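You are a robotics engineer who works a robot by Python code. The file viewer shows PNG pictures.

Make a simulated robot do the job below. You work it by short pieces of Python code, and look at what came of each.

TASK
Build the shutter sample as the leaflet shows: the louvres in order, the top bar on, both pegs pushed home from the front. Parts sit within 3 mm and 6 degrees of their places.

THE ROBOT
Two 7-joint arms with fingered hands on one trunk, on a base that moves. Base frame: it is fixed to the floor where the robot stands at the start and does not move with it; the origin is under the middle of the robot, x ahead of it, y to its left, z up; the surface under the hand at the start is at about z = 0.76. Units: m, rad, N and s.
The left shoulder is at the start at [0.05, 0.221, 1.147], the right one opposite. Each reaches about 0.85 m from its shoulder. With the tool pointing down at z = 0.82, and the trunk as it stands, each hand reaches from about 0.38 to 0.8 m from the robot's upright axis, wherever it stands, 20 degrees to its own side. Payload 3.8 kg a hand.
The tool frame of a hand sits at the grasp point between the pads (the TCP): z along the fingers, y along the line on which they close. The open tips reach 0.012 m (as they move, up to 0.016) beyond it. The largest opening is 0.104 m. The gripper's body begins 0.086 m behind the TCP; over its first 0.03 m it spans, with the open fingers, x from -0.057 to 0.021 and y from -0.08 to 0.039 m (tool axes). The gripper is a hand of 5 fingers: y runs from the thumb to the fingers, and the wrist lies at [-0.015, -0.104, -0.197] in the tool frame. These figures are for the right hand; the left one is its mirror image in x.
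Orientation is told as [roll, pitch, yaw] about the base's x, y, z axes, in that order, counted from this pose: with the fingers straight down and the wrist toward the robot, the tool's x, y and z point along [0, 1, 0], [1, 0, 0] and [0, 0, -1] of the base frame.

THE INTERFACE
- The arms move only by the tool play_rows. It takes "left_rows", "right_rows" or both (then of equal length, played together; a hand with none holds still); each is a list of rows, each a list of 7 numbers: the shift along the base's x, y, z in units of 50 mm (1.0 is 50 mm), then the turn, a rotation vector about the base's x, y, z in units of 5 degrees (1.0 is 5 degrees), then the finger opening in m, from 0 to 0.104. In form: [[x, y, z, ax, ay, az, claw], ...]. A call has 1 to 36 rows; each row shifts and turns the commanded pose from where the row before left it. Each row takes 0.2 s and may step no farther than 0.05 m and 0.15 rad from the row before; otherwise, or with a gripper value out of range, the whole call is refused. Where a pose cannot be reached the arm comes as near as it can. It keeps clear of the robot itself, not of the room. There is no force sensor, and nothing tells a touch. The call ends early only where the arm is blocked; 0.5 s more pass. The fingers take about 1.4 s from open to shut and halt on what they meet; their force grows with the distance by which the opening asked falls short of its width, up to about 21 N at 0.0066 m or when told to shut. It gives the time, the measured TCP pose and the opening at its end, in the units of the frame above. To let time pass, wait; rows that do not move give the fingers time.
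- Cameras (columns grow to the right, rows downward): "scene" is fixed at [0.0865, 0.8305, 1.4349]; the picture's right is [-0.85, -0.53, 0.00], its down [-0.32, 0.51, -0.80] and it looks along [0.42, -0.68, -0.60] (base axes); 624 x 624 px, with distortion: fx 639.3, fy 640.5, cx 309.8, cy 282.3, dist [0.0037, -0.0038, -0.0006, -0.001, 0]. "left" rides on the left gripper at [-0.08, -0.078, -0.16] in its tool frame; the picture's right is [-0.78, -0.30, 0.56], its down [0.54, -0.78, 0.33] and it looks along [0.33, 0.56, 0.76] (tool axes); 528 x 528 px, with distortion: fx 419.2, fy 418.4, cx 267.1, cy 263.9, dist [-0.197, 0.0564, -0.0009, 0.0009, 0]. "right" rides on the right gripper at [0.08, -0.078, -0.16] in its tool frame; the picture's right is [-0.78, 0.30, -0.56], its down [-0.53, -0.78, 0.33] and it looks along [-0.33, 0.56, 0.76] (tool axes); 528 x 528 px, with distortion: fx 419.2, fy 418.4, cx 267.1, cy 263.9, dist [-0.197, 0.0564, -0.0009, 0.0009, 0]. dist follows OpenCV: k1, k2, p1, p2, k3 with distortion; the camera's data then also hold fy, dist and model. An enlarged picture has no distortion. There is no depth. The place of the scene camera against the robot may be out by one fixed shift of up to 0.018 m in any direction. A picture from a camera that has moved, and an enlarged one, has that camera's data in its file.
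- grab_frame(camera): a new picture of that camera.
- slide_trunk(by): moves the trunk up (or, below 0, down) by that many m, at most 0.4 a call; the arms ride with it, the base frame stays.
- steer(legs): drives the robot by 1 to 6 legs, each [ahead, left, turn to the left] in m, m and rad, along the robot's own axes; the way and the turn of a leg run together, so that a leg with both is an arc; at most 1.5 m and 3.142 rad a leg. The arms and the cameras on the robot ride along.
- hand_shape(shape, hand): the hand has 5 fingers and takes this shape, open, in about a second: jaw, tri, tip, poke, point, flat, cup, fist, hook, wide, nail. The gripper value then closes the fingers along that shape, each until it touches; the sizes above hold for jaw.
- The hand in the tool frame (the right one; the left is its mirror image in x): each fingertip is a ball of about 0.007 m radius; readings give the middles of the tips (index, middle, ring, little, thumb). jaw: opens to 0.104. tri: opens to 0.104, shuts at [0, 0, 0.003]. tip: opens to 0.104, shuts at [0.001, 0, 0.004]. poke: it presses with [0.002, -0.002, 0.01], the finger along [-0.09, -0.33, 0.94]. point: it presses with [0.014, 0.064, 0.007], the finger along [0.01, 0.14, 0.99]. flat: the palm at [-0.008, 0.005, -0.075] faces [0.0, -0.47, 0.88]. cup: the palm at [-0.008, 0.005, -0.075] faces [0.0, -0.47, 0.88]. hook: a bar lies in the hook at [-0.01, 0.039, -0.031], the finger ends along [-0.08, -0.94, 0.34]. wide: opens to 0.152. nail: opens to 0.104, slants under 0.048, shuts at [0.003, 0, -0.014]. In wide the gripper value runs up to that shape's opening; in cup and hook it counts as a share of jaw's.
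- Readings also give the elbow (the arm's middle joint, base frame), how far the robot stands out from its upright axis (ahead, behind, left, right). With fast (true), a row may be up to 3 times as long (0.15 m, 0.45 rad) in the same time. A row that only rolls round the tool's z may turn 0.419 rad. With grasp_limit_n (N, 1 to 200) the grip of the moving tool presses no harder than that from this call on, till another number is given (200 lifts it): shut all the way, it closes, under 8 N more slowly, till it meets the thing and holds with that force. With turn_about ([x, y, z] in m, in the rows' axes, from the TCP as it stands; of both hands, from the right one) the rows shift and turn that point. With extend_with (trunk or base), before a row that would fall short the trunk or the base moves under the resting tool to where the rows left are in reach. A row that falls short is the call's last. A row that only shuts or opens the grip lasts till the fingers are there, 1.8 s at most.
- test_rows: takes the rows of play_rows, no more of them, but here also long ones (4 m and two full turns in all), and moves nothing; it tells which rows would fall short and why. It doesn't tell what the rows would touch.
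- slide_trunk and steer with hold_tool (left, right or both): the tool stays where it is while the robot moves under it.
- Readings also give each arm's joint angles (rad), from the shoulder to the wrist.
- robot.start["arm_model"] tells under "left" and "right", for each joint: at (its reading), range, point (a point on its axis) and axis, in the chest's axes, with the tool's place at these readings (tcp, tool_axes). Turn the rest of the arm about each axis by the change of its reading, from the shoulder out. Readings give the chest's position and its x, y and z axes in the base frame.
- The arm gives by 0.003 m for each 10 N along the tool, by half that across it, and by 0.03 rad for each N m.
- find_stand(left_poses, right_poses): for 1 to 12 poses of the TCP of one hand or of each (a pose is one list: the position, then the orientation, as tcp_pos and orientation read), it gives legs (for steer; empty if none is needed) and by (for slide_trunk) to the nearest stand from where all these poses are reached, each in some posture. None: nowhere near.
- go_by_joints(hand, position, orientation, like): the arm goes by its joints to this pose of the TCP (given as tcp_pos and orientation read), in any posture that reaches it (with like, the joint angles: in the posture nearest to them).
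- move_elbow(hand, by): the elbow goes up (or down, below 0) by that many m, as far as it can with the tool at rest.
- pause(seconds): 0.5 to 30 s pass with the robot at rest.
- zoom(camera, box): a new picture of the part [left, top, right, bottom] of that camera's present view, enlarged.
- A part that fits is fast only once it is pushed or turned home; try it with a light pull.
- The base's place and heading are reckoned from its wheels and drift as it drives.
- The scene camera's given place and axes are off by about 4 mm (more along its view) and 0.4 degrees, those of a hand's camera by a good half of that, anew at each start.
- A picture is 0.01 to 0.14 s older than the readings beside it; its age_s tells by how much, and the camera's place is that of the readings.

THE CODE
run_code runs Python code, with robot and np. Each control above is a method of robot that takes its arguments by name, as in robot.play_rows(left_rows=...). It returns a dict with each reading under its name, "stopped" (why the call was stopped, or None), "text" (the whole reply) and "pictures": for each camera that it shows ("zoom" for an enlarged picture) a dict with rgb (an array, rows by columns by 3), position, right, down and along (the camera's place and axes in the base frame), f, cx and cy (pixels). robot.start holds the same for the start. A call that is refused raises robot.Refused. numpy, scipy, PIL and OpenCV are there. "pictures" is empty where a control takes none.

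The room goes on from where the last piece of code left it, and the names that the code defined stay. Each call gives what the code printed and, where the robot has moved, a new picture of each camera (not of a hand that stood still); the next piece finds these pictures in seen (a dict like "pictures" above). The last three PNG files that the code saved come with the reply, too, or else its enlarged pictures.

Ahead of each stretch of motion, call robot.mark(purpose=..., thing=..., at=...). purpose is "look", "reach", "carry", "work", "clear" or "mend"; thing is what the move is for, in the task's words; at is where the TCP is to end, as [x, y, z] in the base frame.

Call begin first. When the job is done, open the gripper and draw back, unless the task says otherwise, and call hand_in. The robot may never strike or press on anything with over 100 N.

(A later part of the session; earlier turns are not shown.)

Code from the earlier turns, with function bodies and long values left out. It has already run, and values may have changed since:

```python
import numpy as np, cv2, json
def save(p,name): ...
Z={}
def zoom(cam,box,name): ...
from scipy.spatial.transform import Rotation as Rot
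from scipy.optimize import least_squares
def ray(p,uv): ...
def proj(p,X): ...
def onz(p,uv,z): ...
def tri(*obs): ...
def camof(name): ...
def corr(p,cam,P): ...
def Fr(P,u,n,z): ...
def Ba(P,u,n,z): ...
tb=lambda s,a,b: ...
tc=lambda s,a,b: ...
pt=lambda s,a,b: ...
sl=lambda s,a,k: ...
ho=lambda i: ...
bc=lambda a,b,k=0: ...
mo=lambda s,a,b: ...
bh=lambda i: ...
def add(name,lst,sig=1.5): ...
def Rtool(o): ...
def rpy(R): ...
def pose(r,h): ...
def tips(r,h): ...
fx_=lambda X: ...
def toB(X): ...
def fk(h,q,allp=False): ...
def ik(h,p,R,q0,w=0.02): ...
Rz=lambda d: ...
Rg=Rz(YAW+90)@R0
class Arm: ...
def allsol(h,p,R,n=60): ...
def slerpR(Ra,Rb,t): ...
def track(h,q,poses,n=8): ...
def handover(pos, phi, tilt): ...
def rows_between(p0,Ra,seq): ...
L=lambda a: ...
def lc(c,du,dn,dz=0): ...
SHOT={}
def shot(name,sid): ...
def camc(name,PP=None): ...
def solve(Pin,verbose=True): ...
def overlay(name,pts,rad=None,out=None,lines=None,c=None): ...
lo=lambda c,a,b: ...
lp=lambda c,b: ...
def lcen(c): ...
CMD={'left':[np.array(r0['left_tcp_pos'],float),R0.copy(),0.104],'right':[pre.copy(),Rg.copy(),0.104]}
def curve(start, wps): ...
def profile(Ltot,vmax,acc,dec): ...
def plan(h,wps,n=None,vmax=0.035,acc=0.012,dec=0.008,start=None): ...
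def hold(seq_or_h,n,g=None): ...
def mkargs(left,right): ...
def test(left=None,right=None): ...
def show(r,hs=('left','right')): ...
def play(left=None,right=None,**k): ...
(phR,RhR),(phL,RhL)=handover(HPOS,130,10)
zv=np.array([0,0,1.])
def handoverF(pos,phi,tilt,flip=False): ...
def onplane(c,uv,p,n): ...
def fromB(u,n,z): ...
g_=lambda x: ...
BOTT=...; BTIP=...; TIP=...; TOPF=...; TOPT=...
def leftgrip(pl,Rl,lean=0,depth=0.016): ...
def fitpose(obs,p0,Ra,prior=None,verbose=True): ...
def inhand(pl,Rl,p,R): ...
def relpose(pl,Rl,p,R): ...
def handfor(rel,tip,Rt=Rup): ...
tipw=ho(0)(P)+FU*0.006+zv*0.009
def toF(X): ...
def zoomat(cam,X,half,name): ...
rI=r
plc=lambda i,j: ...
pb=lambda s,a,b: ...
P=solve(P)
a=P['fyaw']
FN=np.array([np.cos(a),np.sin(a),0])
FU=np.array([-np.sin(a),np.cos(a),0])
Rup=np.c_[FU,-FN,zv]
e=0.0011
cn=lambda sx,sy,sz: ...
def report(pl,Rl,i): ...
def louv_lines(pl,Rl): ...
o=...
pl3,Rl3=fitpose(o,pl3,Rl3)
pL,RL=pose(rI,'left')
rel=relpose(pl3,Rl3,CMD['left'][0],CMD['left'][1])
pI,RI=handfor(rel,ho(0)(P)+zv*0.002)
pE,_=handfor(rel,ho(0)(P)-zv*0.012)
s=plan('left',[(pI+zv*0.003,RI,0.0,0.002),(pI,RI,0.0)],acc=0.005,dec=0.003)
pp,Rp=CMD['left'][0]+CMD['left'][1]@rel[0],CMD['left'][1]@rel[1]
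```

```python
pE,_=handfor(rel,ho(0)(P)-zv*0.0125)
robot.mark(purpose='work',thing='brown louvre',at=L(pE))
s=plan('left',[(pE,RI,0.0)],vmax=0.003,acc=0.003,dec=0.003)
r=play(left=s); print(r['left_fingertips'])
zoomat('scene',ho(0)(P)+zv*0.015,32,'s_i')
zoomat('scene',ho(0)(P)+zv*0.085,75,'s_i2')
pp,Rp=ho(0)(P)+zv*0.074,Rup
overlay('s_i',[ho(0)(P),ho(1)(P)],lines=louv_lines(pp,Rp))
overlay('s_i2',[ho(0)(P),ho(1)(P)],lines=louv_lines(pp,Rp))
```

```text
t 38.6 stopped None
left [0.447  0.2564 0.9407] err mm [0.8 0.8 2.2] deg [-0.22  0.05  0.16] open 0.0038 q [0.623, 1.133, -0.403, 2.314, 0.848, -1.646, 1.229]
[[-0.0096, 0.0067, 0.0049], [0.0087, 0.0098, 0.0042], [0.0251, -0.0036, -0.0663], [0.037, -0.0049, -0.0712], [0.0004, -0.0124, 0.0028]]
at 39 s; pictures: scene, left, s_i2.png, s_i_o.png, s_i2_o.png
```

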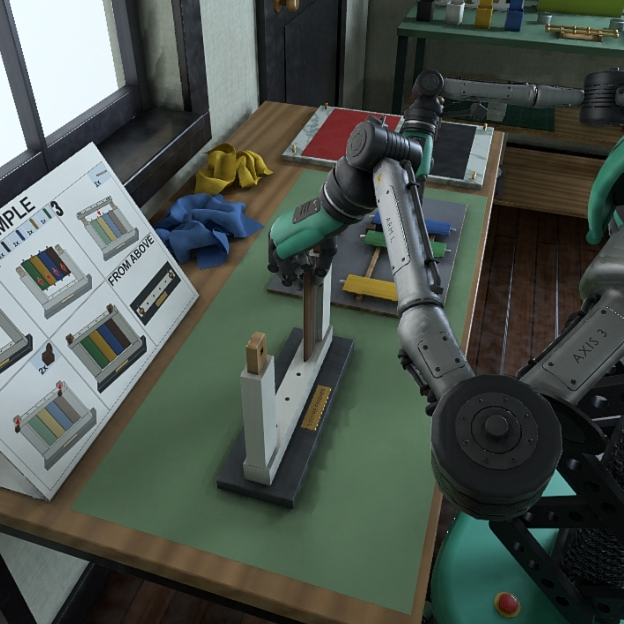

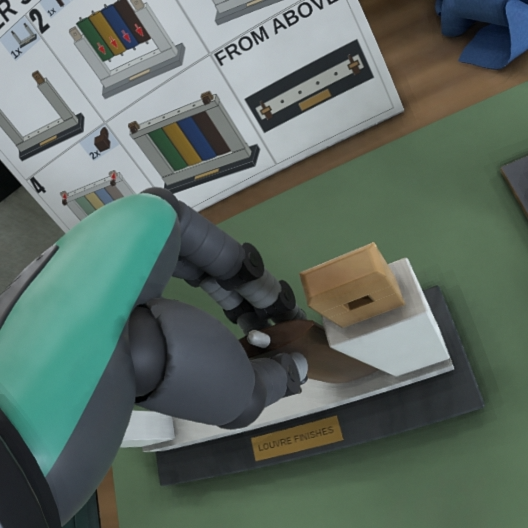

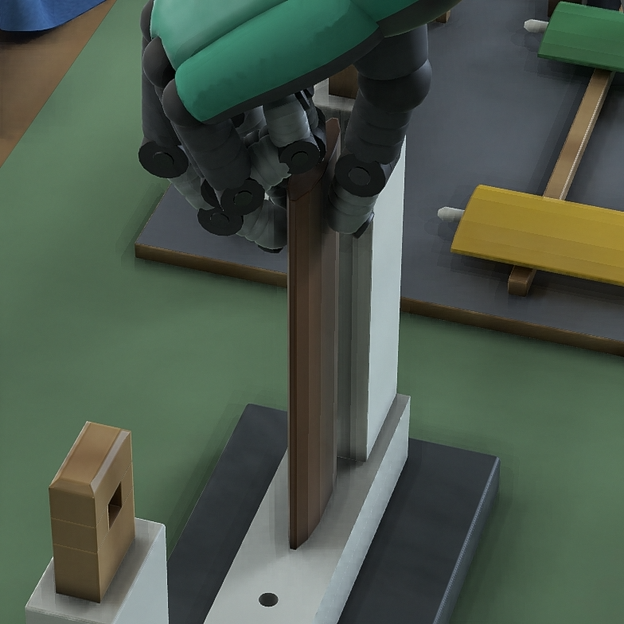

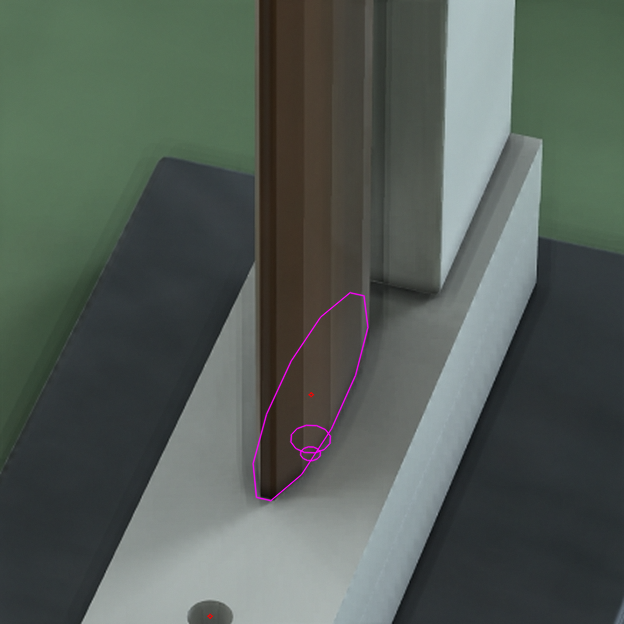

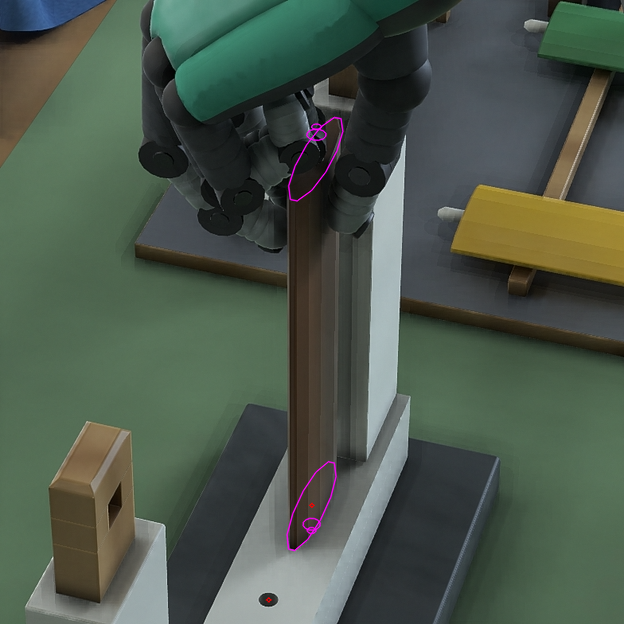

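```python
pW=phL+RhR[:,0]*0.085
robot.mark(purpose='clear',thing='brown louvre',at=L(pW))
p0,R_=CMD['left'][0],CMD['left'][1]
s1=[(p0+zv*0.0005,R_,0.030)]
sl_=s1+plan('left',[(p0+zv*0.115,R_,0.04,0.05),(pW,RhL,0.04)],start=s1[-1],acc=0.008)
g=lcen('blue'); g[2]=0.7840
sr_=plan('right',[(g,Rg,0.054)],dec=0.004,acc=0.005)
sr_=hold('right',len(sl_)-len(sr_))+sr_
for p,R,_ in sl_: print(toF(p))
r=play(sl_,sr_)
print(tips(r,'right'))
zoomat('scene',ho(0)(P)+zv*0.085,75,'s_i2')
overlay('s_i2',[ho(0)(P),ho(1)(P)],lines=louv_lines(ho(0)(P)+zv*0.074,Rup))
zoom('right',[60,170,330,440],'r4')
```

```text
[-70.7   2.3 130.2]
[-70.7   2.3 134.9]
[-70.7   2.3 147.6]
[-70.7   2.3 168.1]
[-70.7   2.3 196.6]
[-76.    2.1 230.5]
[-93.3   1.3 247.9]
[-111.2    0.5  250.8]
[-129.1   -0.4  253.5]
[-146.9   -1.2  256.2]
[-164.8   -2.   258.9]
[-182.7   -2.8  261.6]
[-200.5   -3.6  264.4]
[-218.4   -4.5  267.1]
[-232.7   -5.1  269.2]
[-242.9   -5.6  270.8]
[-249.    -5.9  271.7]
[-251.1   -6.   272. ]
t 43.6 stopped None
left [0.4841 0.0795 1.0828] err mm [0.1 0.5 2. ] deg [ 0.16  0.21 -0.14] open 0.0383 q [1.171, 0.721, -0.583, 2.04, 1.293, -1.468, 0.148]
right [ 0.4839 -0.1845  0.7837] err mm [ 1.5  0.9 -0.3] deg [ 0.13 -0.26 -0.02] open 0.0542 q [0.92, 0.784, -0.892, 1.443, 1.676, -1.426, -1.407]
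[[ 0.4663 -0.153   0.7792]
 [ 0.4831 -0.1495  0.7795]
 [ 0.5101 -0.1842  0.8396]
 [ 0.5205 -0.1838  0.8457]
 [ 0.4928 -0.2182  0.7806]]
at 44 s; pictures: scene, right, left, s_i2.png, s_i2_o.png, r4.png
```

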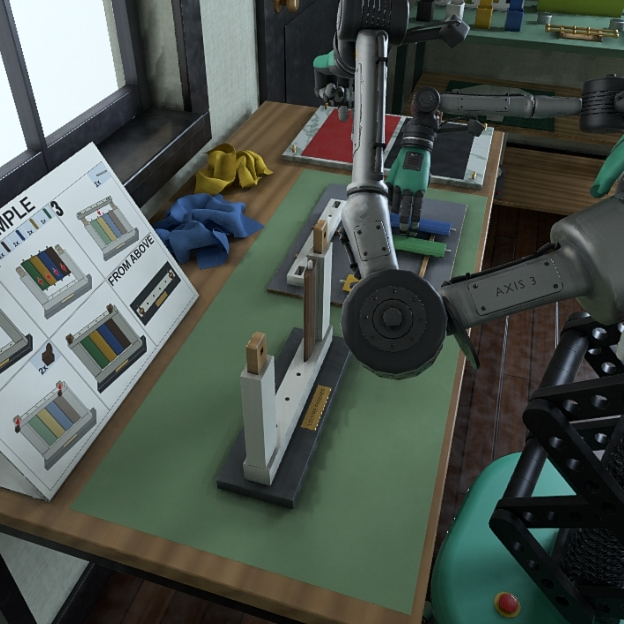

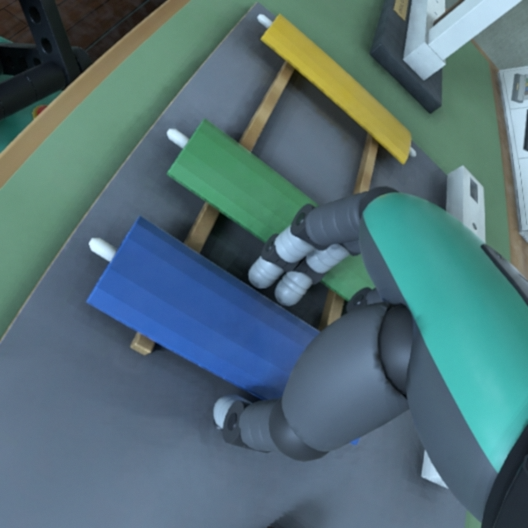

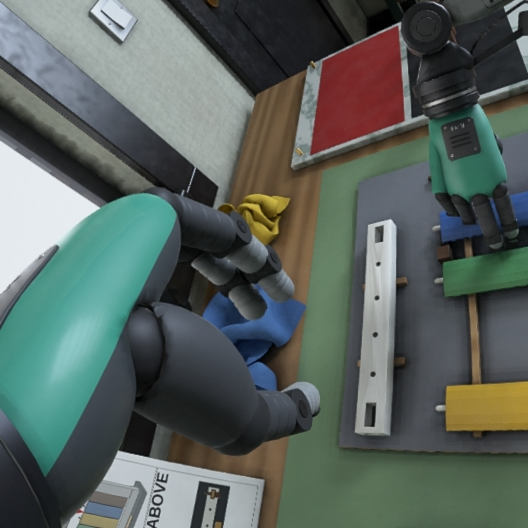

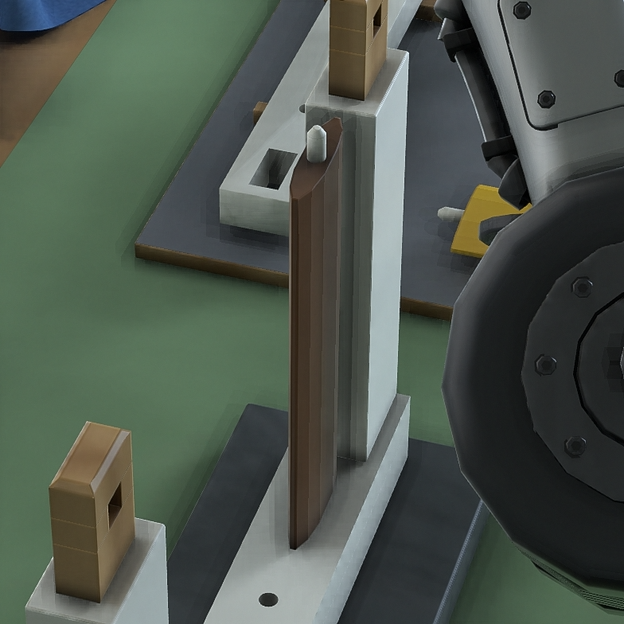

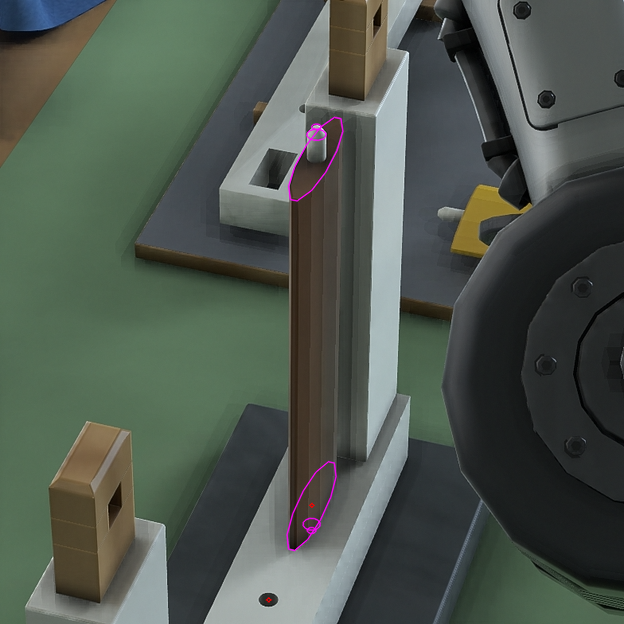

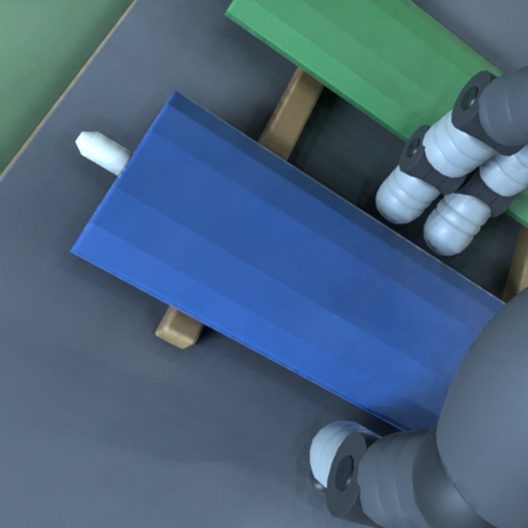

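```python
robot.mark(purpose='reach',thing='blue louvre',at=L(g))
r=play(right=hold('right',1,0.030),grasp_limit_n=5)
print(r['right_fingertips'])
zoom('right',[60,170,330,440],'r4b')
zoom('right',[230,250,330,350],'r7')
zoom('right',[190,360,290,460],'r8')
```

```text
t 44.8 stopped None
right [ 0.4838 -0.1846  0.7838] err mm [ 1.4  0.8 -0.2] deg [ 0.13 -0.26 -0.02] open 0.0414 q [0.92, 0.784, -0.892, 1.445, 1.676, -1.426, -1.407]
[[0.0091, 0.0278, 0.0036], [-0.0075, 0.028, 0.0043], [-0.0258, -0.0065, -0.0615], [-0.0362, -0.0074, -0.066], [0.0001, -0.0291, 0.0024]]
at 45 s; pictures: scene, right, r4b.png, r7.png, r8.png
```

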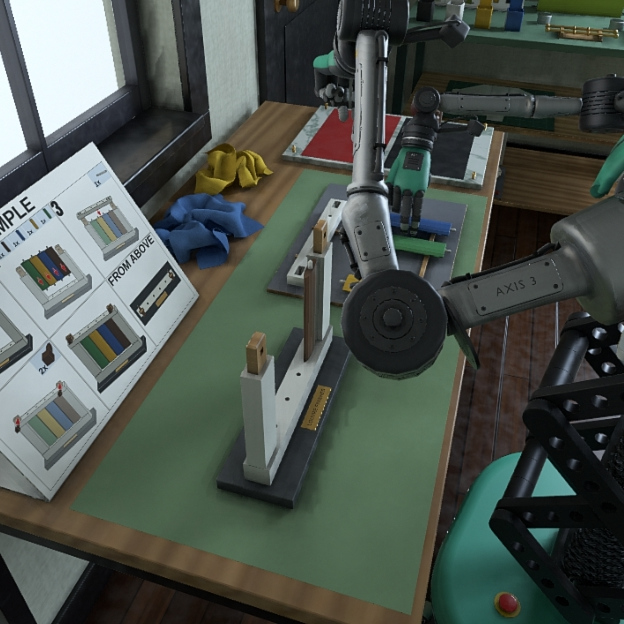

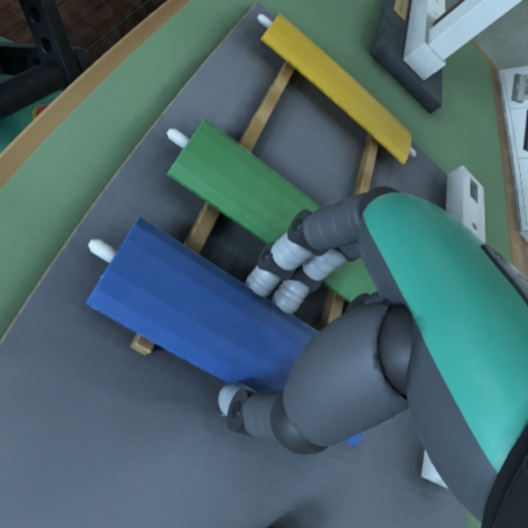

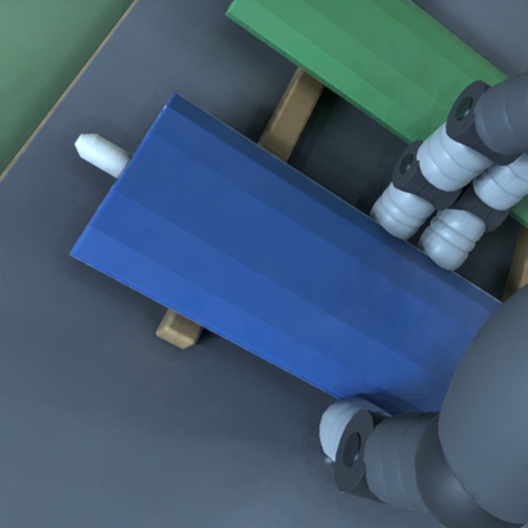

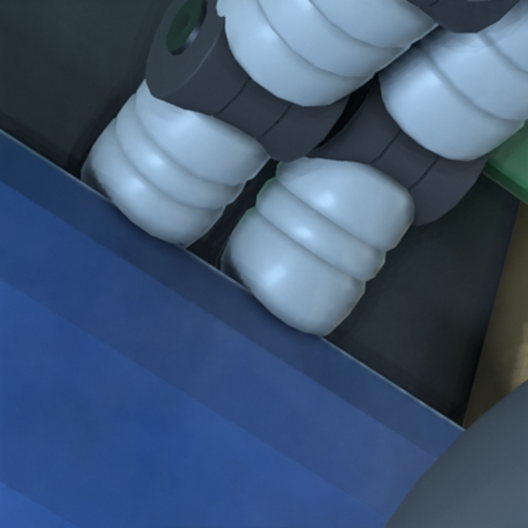

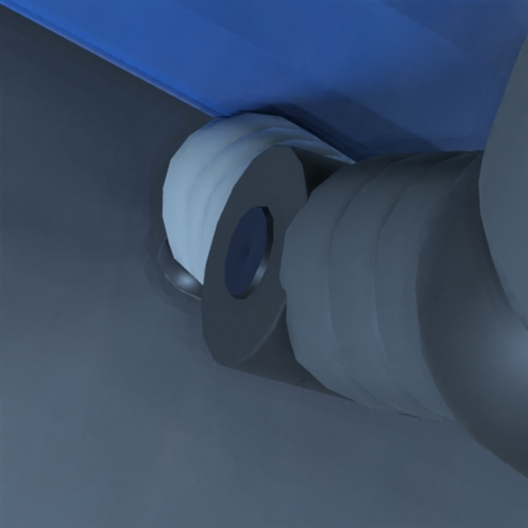

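```python
def carry_up(name):
    robot.mark(purpose='carry',thing=name+' louvre',at=L(phR))
    R_=CMD['right'][1]
    r=play(right=plan('right',[(CMD['right'][0]+zv*0.018,R_,0.030)],acc=0.005,dec=0.012))
    t=np.array(r['right_fingertips']); gap=t[:2,1].mean()-t[4,1]; print('gap',gap)
    if gap<0.0545: print('NOT HELD'); return r
    p0=CMD['right'][0]
    s=plan('right',[(p0+zv*0.075+(phR-p0)*[0.15,0.15,0],slerpR(R_,RhR,0.22),0.030,0.08),(phR,RhR,0.030)],vmax=0.03,acc=0.007,dec=0.007)
    print('lowest tip',min((p-R[:,0]*0.086)[2] for p,R,g in s))
    r=play(right=s); print(r['right_fingertips'])
    zoom('right',[60,170,400,510],'r_h'); zoom('left',[290,220,528,458],'l_h')
    return r
r=carry_up('blue')
```

```text
t 46.0 stopped None
right [ 0.4827 -0.186   0.8032] err mm [ 0.3 -0.6  1.2] deg [ 0.13 -0.26 -0.02] open 0.0413 q [0.937, 0.794, -0.88, 1.471, 1.686, -1.45, -1.377]
gap 0.05675
lowest tip 0.8040738563431532
t 50.3 stopped None
right [0.5006 0.0607 0.9401] err mm [0.6 0.7 0.1] deg [ 0.16  0.06 -0.01] open 0.0413 q [0.897, 0.393, -0.801, 1.276, 2.136, -1.08, 0.045]
[[0.0091, 0.0278, 0.0036], [-0.0091, 0.0275, 0.004], [-0.0253, -0.0059, -0.063], [-0.0373, -0.0062, -0.0696], [0.0001, -0.0291, 0.0024]]
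at 50 s; pictures: scene, right, r_h.png, l_h.png
```

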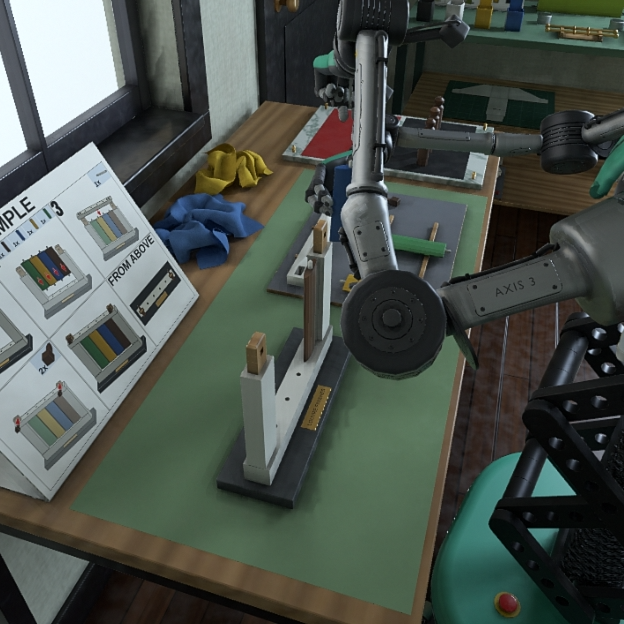

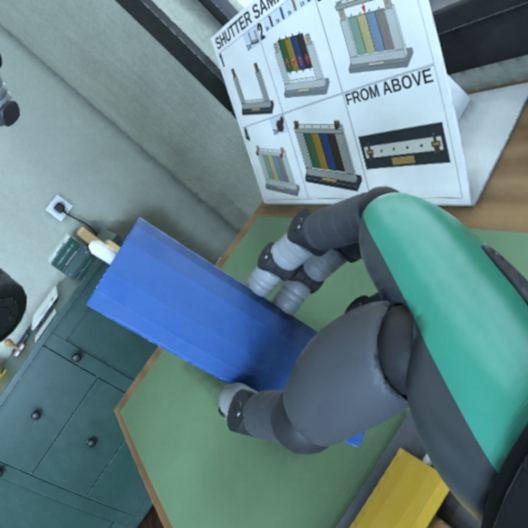

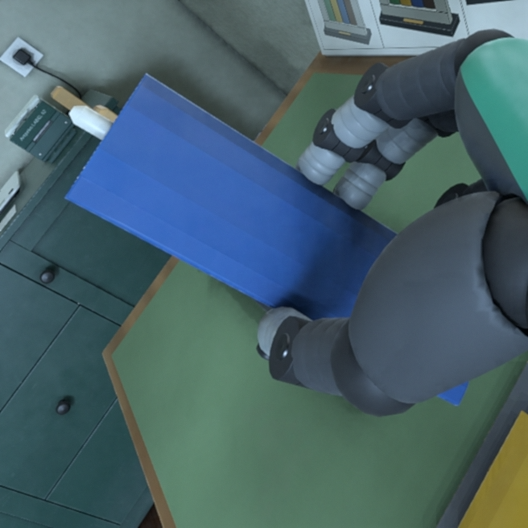

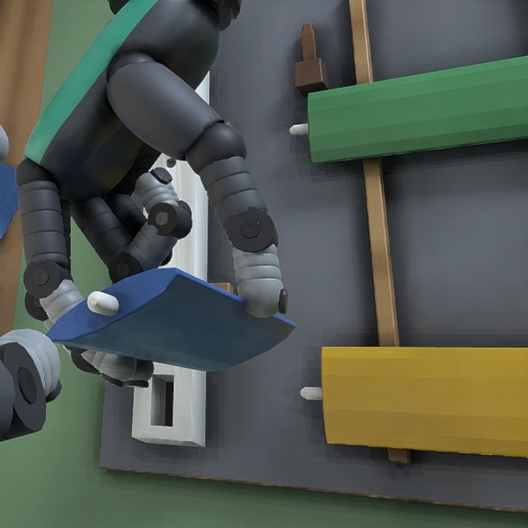

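```python
def handfit(r,a,b):
    pR,RR=pose(r,'right'); Rnom=np.c_[RR[:,1],RR[:,2],RR[:,0]]
    o=[('r_h',m,uv) for m,uv in zip((TOPF,TOPT,TIP,BOTT),a)]+[('l_h',m,uv) for m,uv in zip((TOPF,TOPT,TIP,BOTT,(0.0165,0.0037,-0.074)),b) if uv]
    pl,Rl=fitpose(o,pR,Rnom)
    print('in right tool',(RR.T@(pl-pR)*1000).round(1),np.degrees(Rot.from_matrix(Rnom.T@Rl).as_rotvec()).round(1))
    return pl,Rl
pl,Rl=handfit(r,[(146,73),(66,198),(72,114),(457,406)],[(45,338),(177,270),(93,300),(296,326),(210,371)])
gL,RgL=leftgrip(pl,Rl)
robot.mark(purpose='carry',thing='blue louvre',at=L(gL))
s=plan('left',[(gL+Rl[:,2]*0.04,RgL,0.032,0.02),(gL,RgL,0.022)],dec=0.006)
r=play(left=s+hold(s,1,0.0),grasp_limit_n=3)
print(r['left_fingertips'],r['right_fingertips'],r['right_opening'])
zoom('left',[235,295,385,405],'l_h3')
```

```text
res [ 0.5  2.6  0.6  1.5 -0.7 -3.2 -1.2 -1.4  0.9 -1.5 -0.2  1.5 -0.4 -0.1 -3.7 -0.4  4.1 -0.8]
in right tool [-2.7 -1.3  3.1] [-0.9 -0.1 -1.4]
t 53.3 stopped None
left [0.491  0.0719 0.9965] err mm [0.  1.9 2.6] deg [0.24 0.12 0.24] open 0.0074 q [0.965, 0.757, -0.637, 2.077, 1.169, -1.283, 0.072]
[[-0.0094, 0.0091, 0.0042], [0.009, 0.0076, 0.0042], [0.025, -0.007, -0.0559], [0.0356, -0.008, -0.0619], [0.0001, -0.0138, 0.0032]] [[0.0091, 0.0278, 0.0036], [-0.0091, 0.0275, 0.004], [-0.0253, -0.0059, -0.063], [-0.0373, -0.0062, -0.0696], [0.0001, -0.0291, 0.0024]] 0.0411
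at 53 s; pictures: scene, left, l_h3.png
```

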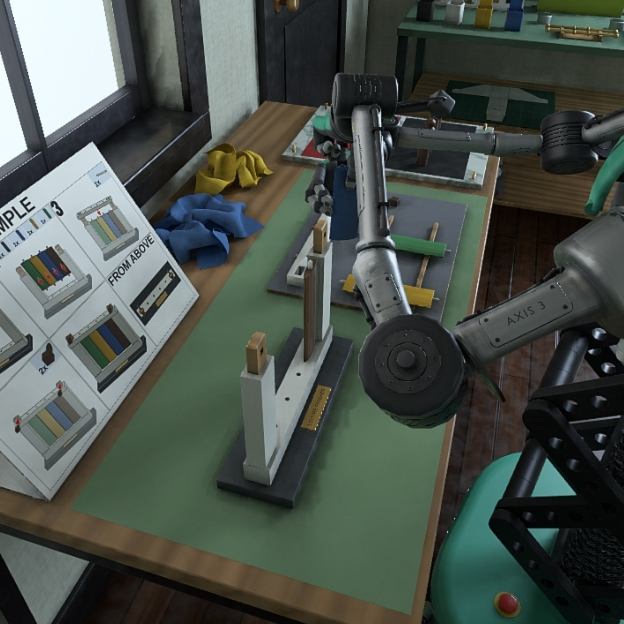

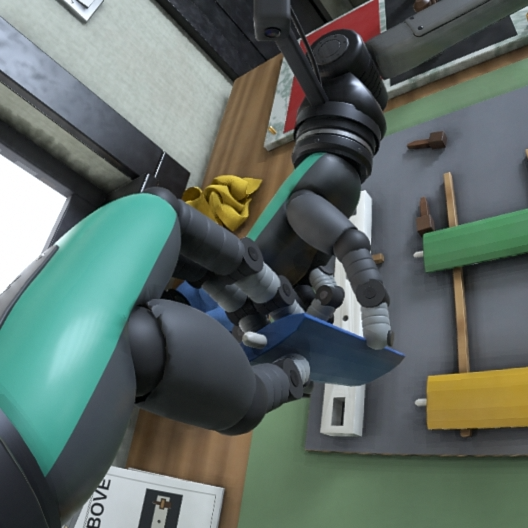

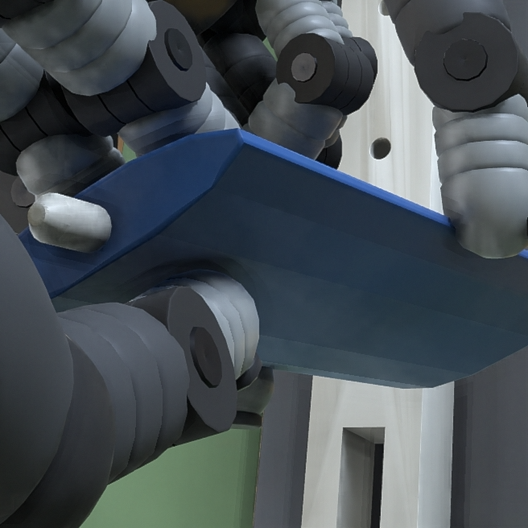

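```python
def hand_pts(p,R,h,g=0.06):
    m=1 if h=='right' else -1; y=g/2+0.015
    pts=[(0,-y,0.004),(0.009,y,0.004),(-0.009,y,0.004),(0,-y-0.012,-0.025),(0.009,y+0.012,-0.035),(-0.025,0.03,-0.04),(-0.045,0.02,-0.05),(0,-0.06,-0.09),(0.02,0.04,-0.08),(-0.055,0.03,-0.09),(0.08,-0.078,-0.16),(-0.015,-0.104,-0.197)]
    return p+(np.array(pts)*[m,1,1])@R.T
def dist_to_louvre(X,pl,Rl):
    d=np.abs((X-pl)@Rl)-[0.023,0.005,0.086]; return np.linalg.norm(np.maximum(d,0),axis=1).min()
def transfer(rel,tipw,nextc,delay=4,g_next=0.056):
    pI,RI=handfor(rel,tipw); R_=CMD['left'][1]; tF=toF(pI)/1000
    v1=Fr(P,-0.13,0.075,0);v1[2]=1.0; v2=Fr(P,tF[0]+0.003,max(0.06,tF[1]+0.03),0);v2[2]=pI[2]+0.015
    sl_=hold('left',delay)+plan('left',[(v1,slerpR(R_,RI,0.65),0.0,0.06),(v2,RI,0.0,0.04),(pI,RI,0.0)],vmax=0.028,acc=0.007,dec=0.005)
    back=phR-RhR[:,2]*0.07; st=[phR,RhR,0.068]
    sr_=[tuple(st)]+plan('right',[(back,RhR,0.068,0.03)]+nextc,start=st,n=len(sl_)-1)
    n=max(len(sl_),len(sr_)); sl_=sl_+[sl_[-1]]*(n-len(sl_))
    print('right-louvre clearance',[round(1000*dist_to_louvre(hand_pts(b[0],b[1],'right',b[2]),a[0]+a[1]@rel[0],a[1]@rel[1])) for a,b in zip(sl_,sr_)])
    print('hand-hand',[round(1000*np.linalg.norm(hand_pts(b[0],b[1],'right',b[2])[:,None]-hand_pts(a[0],a[1],'left',0.01)[None],axis=2).min()) for a,b in zip(sl_,sr_)])
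    for p,R,g in sl_[-12:]:
        c=p+R@rel[0]; Rr=R@rel[1]; print(toF(p),toF(c+Rr@BOTT),toF(c+Rr@TOPT))
    return sl_,sr_,pI
rel=relpose(pl,Rl,gL,RgL)
gy=lcen('yellow')+[0,0,0.035]
sl_,sr_,pI=transfer(rel,ho(1)(P)+FU*0.015+zv*0.014,[(gy+zv*0.09+[0.03,-0.03,0],slerpR(RhR,Rg,0.8),0.06,0.08),(gy,Rg,0.056)])
test(sl_,sr_)
```

```text
right-louvre clearance [26, 26, 30, 48, 62, 58, 58, 57, 59, 72, 90, 111, 133, 156, 179, 202, 223, 237, 235, 226, 217, 213, 211]
hand-hand [63, 61, 59, 65, 71, 65, 64, 66, 77, 95, 109, 128, 150, 174, 200, 225, 242, 254, 261, 257, 251, 246, 244]
[-158.8   57.6  189.7] [-187.5   53.8   58.8] [-177.1   44.1  206.2]
[-139.4   64.6  189.4] [-167.3   61.6   58.4] [-159.    53.1  205.9]
[-117.3   68.6  188. ] [-144.3   66.5   56.8] [-137.9   59.3  204.5]
[-92.2  69.5 185.4] [-118.3   68.    54. ] [-113.8   62.5  201.8]
[-66.4  67.3 181.9] [-91.6  66.4  50.3] [-88.6  62.4 198.2]
[-40.7  64.1 178.1] [-65.   63.6  46.3] [-63.4  61.2 194.3]
[-18.3  53.7 172.8] [-41.7  53.5  40.9] [-41.2  52.7 188.9]
[ -8.9  36.1 167.2] [-31.9  36.1  35.2] [-31.9  35.9 183.2]
[ -7.9  20.4 163.1] [-30.9  20.4  31.1] [-30.9  20.4 179.1]
[ -8.5   9.  160.3] [-31.5   9.1  28.3] [-31.5   9.1 176.3]
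[ -8.8   2.3 158.6] [-31.8   2.3  26.6] [-31.8   2.3 174.6]
[ -8.9   0.  158. ] [-31.9   0.   26. ] [-31.9   0.  174. ]
{'left': 23, 'right': 23} every row is in reach
left fingertips at the last pose, as now bent (base frame): [[0.439, 0.309, 0.965], [0.434, 0.326, 0.965], [0.415, 0.338, 1.025], [0.412, 0.348, 1.031], [0.415, 0.312, 0.966]]
right fingertips at the last pose, as now bent (base frame): [[0.41, 0.056, 0.813], [0.427, 0.06, 0.813], [0.451, 0.031, 0.88], [0.462, 0.034, 0.886], [0.433, 0.003, 0.814]]
at 53 s; pictures: scene
```

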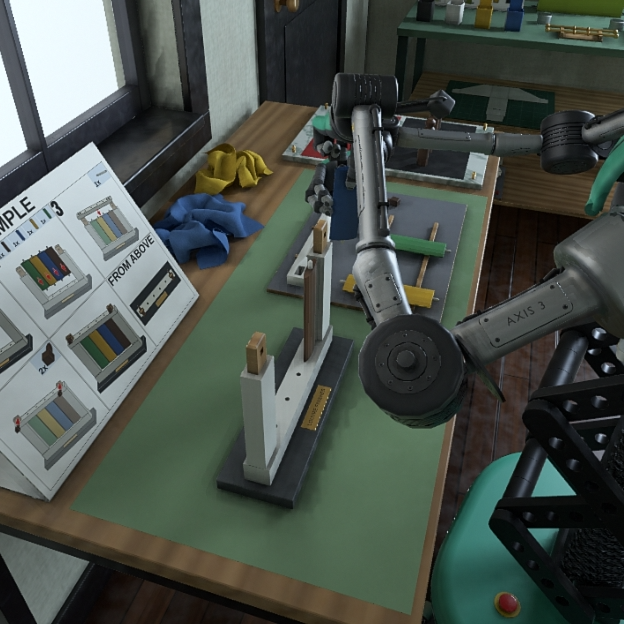

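```python
robot.mark(purpose='carry',thing='blue louvre',at=L(pI))
r=play(sl_,sr_,grasp_limit_n=7); print(r['left_fingertips'])
rI=r
zoomat('scene',ho(1)(P)+zv*0.02+FU*0.01,32,'s_i')
zoomat('scene',ho(1)(P)+zv*0.175+FU*0.015,32,'s_i3')
zoom('left',[235,290,425,480],'l_i')
```

```text
t 59.4 stopped None
left [0.4275 0.3165 0.9675] err mm [-0.8  1.7  0.7] deg [ 0.01  0.18 -0.2 ] open 0.0061 q [0.531, 1.667, -0.344, 2.384, 1.089, -1.23, 1.143]
right [0.4262 0.0293 0.8181] err mm [ 0.9 -1.8  1.3] deg [ 0.01 -0.06  0.1 ] open 0.0562 q [1.056, 0.478, -1.138, 1.66, 1.48, -1.255, -0.86]
[[-0.0092, 0.0079, 0.0037], [0.009, 0.0076, 0.0042], [0.0248, -0.0044, -0.0651], [0.0374, -0.005, -0.0714], [0.0006, -0.0137, 0.0034]]
at 59 s; pictures: scene, right, left, s_i.png, s_i3.png, l_i.png
```

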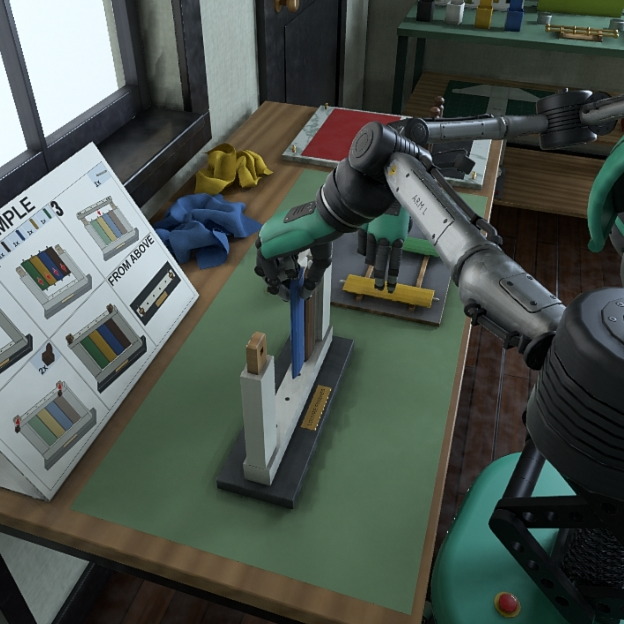

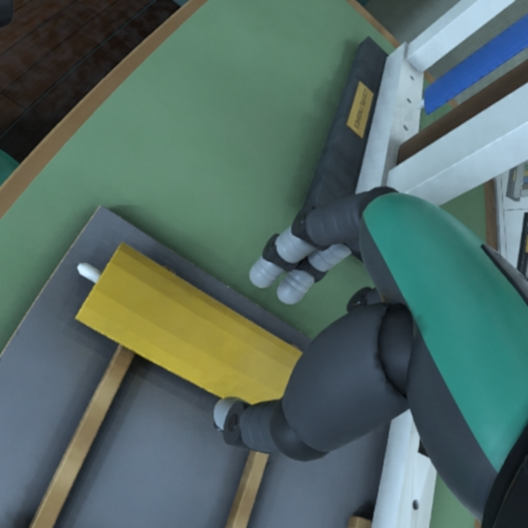

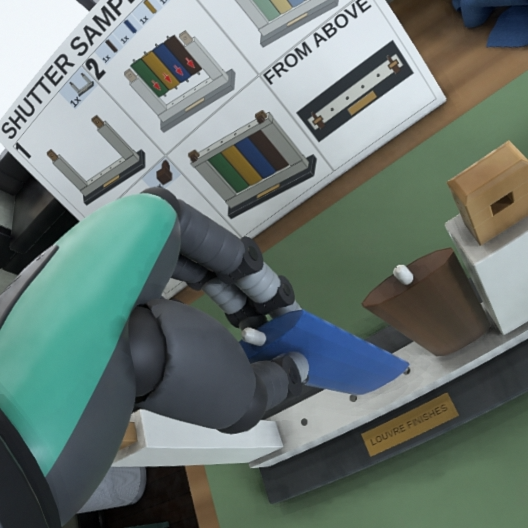

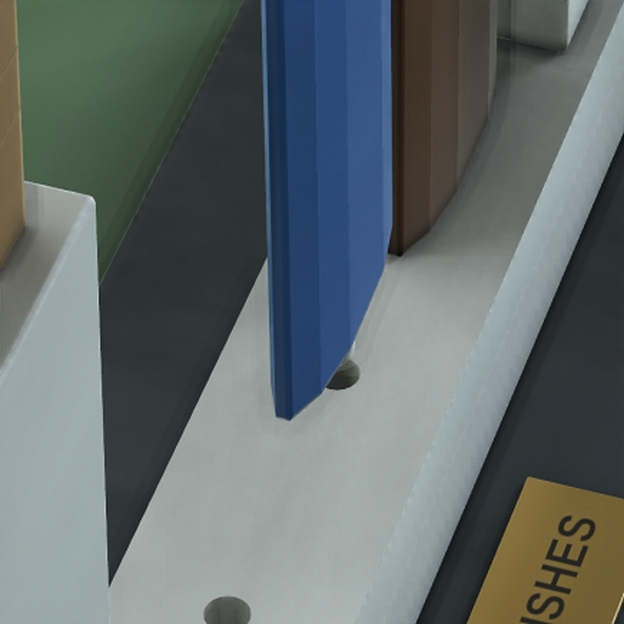

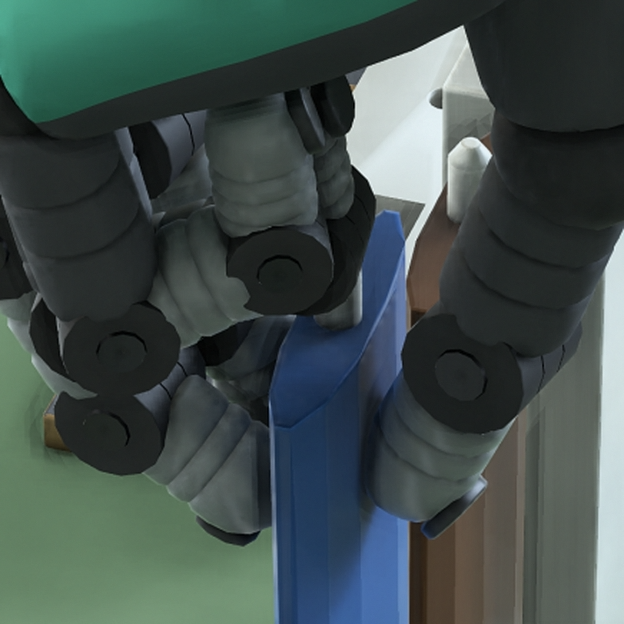

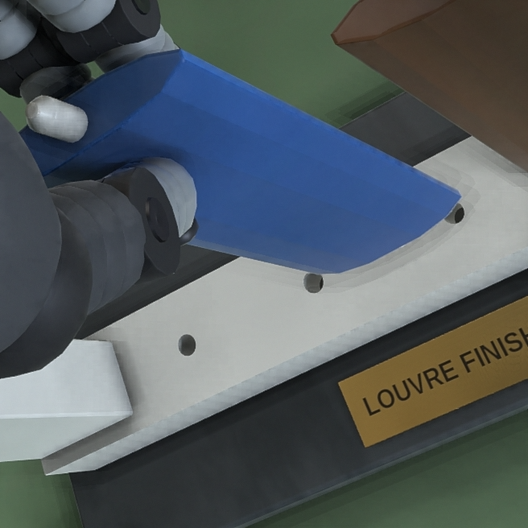

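```python
zoom('left',[330,335,420,425],'l_i3')
zoom('left',[235,290,325,380],'l_i4')
zoom('right',[375,60,463,148],'r_i')
```

```text
at 59 s; pictures: l_i3.png, l_i4.png, r_i.png
```

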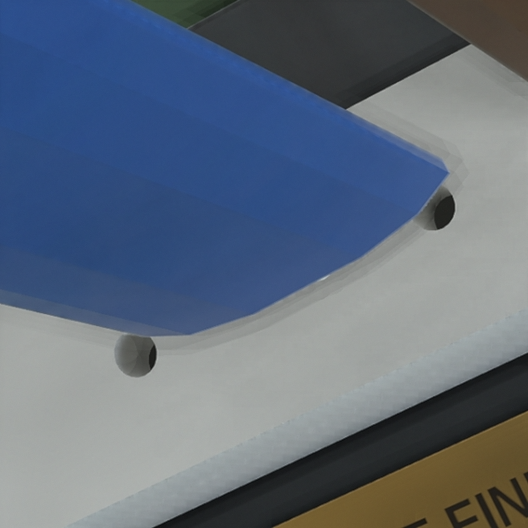

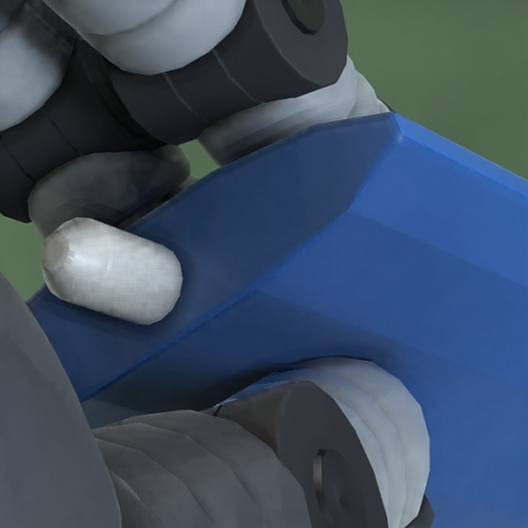

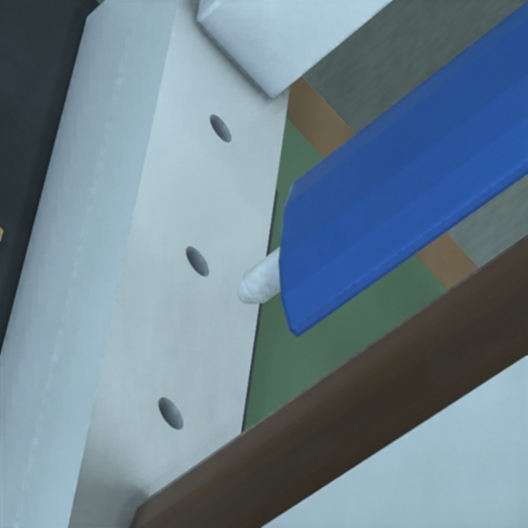

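```python
NS=[10]
def register(names,obs,sig=(0.001,0.002)):
    NS[0]+=1; sid='X%d'%NS[0]
    keys=[f'{sid}_{k}{i}' for k in 'tr' for i in range(3)]; sg=np.array([sig[0]]*3+[sig[1]]*3)
    for n in names: SHOT[n]=sid
    def f(x):
        PP=dict(P); PP.update(zip(keys,x*sg))
        return np.r_[np.concatenate([proj(camc(n,PP),X(P) if callable(X) else X)[0]-uv for n,X,uv in obs]),x]
    s=least_squares(f,np.zeros(6)); P.update(zip(keys,s.x*sg)); print('register',(s.x*sg*1000).round(1),'res',s.fun[:-6].round(1))
register(['l_i','l_i3','l_i4'],[('l_i3',ho(1),(433,209)),('l_i3',ho(2),(135.5,355)),('l_i',ho(3),(187,345)),('l_i',plc(1,1),(338,382)),('l_i',plc(1,0),(365,448))])
register(['r_i'],[('r_i',ho(3),(220,128.5)),('r_i',ho(2),(197.5,261.5)),('r_i',ho(1),(171,413.5))])
o=[('s_i',cn(1,-1,-1),(275,417)),('s_i',cn(1,1,-1),(290,420)),('s_i3',cn(1,-1,1),(272,426)),('s_i3',cn(1,1,1),(289,428)),('s_i3',cn(-1,-1,1),(385,210)),('s_i3',cn(-1,1,1),(400,214)),
('l_i3',cn(-1,1,-1),(450,174)),('l_i3',(0.0165,0.0037,-0.074),(192,334)),('l_i3',(0.006,0.005,-0.074),(256,314)),('l_i3',(cn(1,1,1),cn(1,1,-1)),(20,308)),('l_i3',(cn(-1,-1,1),cn(-1,-1,-1)),(200,37)),
('l_i4',TIP,(58,253)),('l_i4',cn(-1,1,1),(403,138)),('l_i4',cn(-1,-1,1),(393,112)),('r_i',BTIP,(243,294)),('r_i',cn(-1,-1,-1),(297,336))]
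pl3,Rl3=fitpose(o,ho(1)(P)+zv*0.1,Rup); report(pl3,Rl3,1)
for n in ['l_i3','r_i','s_i']: overlay(n,[ho(i)(P) for i in range(4)],lines=louv_lines(pl3,Rl3))
inhand(pl3,Rl3,*CMD['left'][:2])
```

```text
register [-0.5 -0.8 -0.  -1.2 -0.8 -2.5] res [-1.1 -1.2  0.7 -0.1  0.3  0.7  0.1  1.7  0.3  0.5]
register [-1.1  0.1  0.2  0.3 -1.7 -0.7] res [ 0.1 -0.3 -0.3 -0.1 -0.1  0.3]
res [-2.9  0.9 -2.3  1.2 -0.9 -1.9 -0.4 -0.8 -4.4 -1.9 -2.6 -3.1 -2.1  2.2 -1.2  3.1  8.3 -3.9 -4.7 -0.6 -5.2  0.8  4.2  1.6  2.9  1.6 -1.8  3.   3.   0.7]
tip-hole (u,n,z) [13.8 -3.6 15.9] top-hole [ 14.4  -2.1 187.9] rot about (u,n,z) [ 0.52 -0.22  1.39]
top [ -0.6  -2.2 -17.9] pin tip [ -1.2  -3.6 142.1] rot(tool axes) [ 0.5 -0.2 -1.4]
at 59 s; pictures: l_i3_o.png, r_i_o.png, s_i_o.png
```

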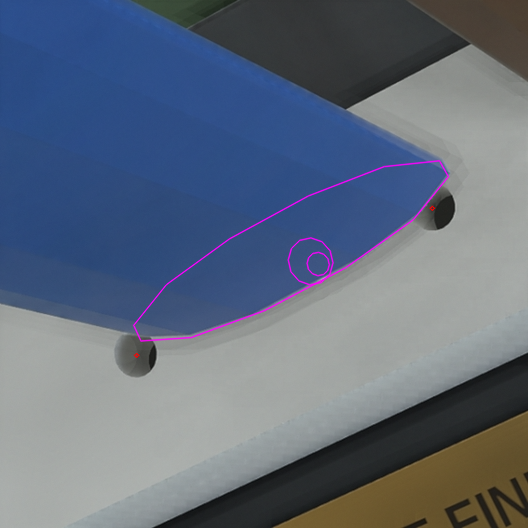

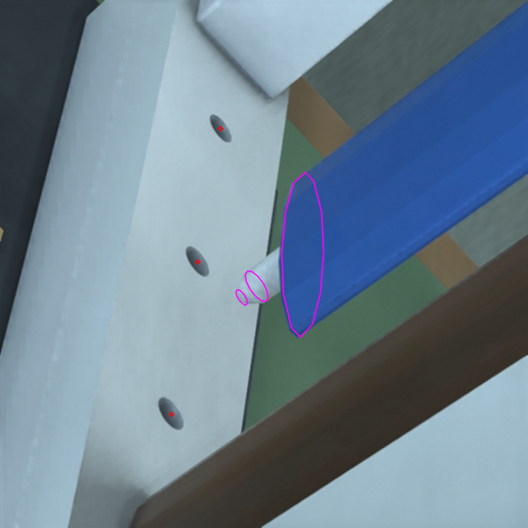

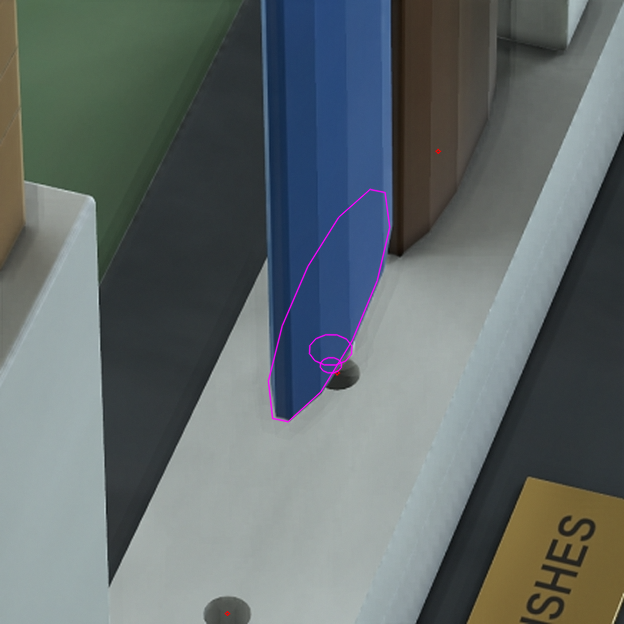

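```python
pl3=pl3-FN*0.0002
rel=relpose(pl3,Rl3,CMD['left'][0],CMD['left'][1])
pI,RI=handfor(rel,ho(1)(P)+zv*0.002)
robot.mark(purpose='carry',thing='blue louvre',at=L(pI))
s=plan('left',[(pI+zv*0.003,RI,0.0,0.003),(pI,RI,0.0)],acc=0.005,dec=0.003)
r=play(left=s)
def check(i):
    zoomat('scene',ho(i)(P)+zv*0.015,32,'s_i'); zoom('right',[375,60,463,148],'r_i'); zoom('left',[330,300,450,420],'l_i3')
    pp,Rp=CMD['left'][0]+CMD['left'][1]@rel[0],CMD['left'][1]@rel[1]
    for n in ['s_i','r_i']: overlay(n,[ho(i)(P) for i in range(4)],lines=louv_lines(pp,Rp))
check(1)
```

```text
t 61.1 stopped None
left [0.4335 0.3023 0.9543] err mm [-0.9  0.8  1.3] deg [-0.15  0.15  0.24] open 0.0061 q [0.506, 1.534, -0.337, 2.382, 0.986, -1.309, 1.127]
at 61 s; pictures: scene, left, l_i3.png, s_i_o.png, r_i_o.png
```

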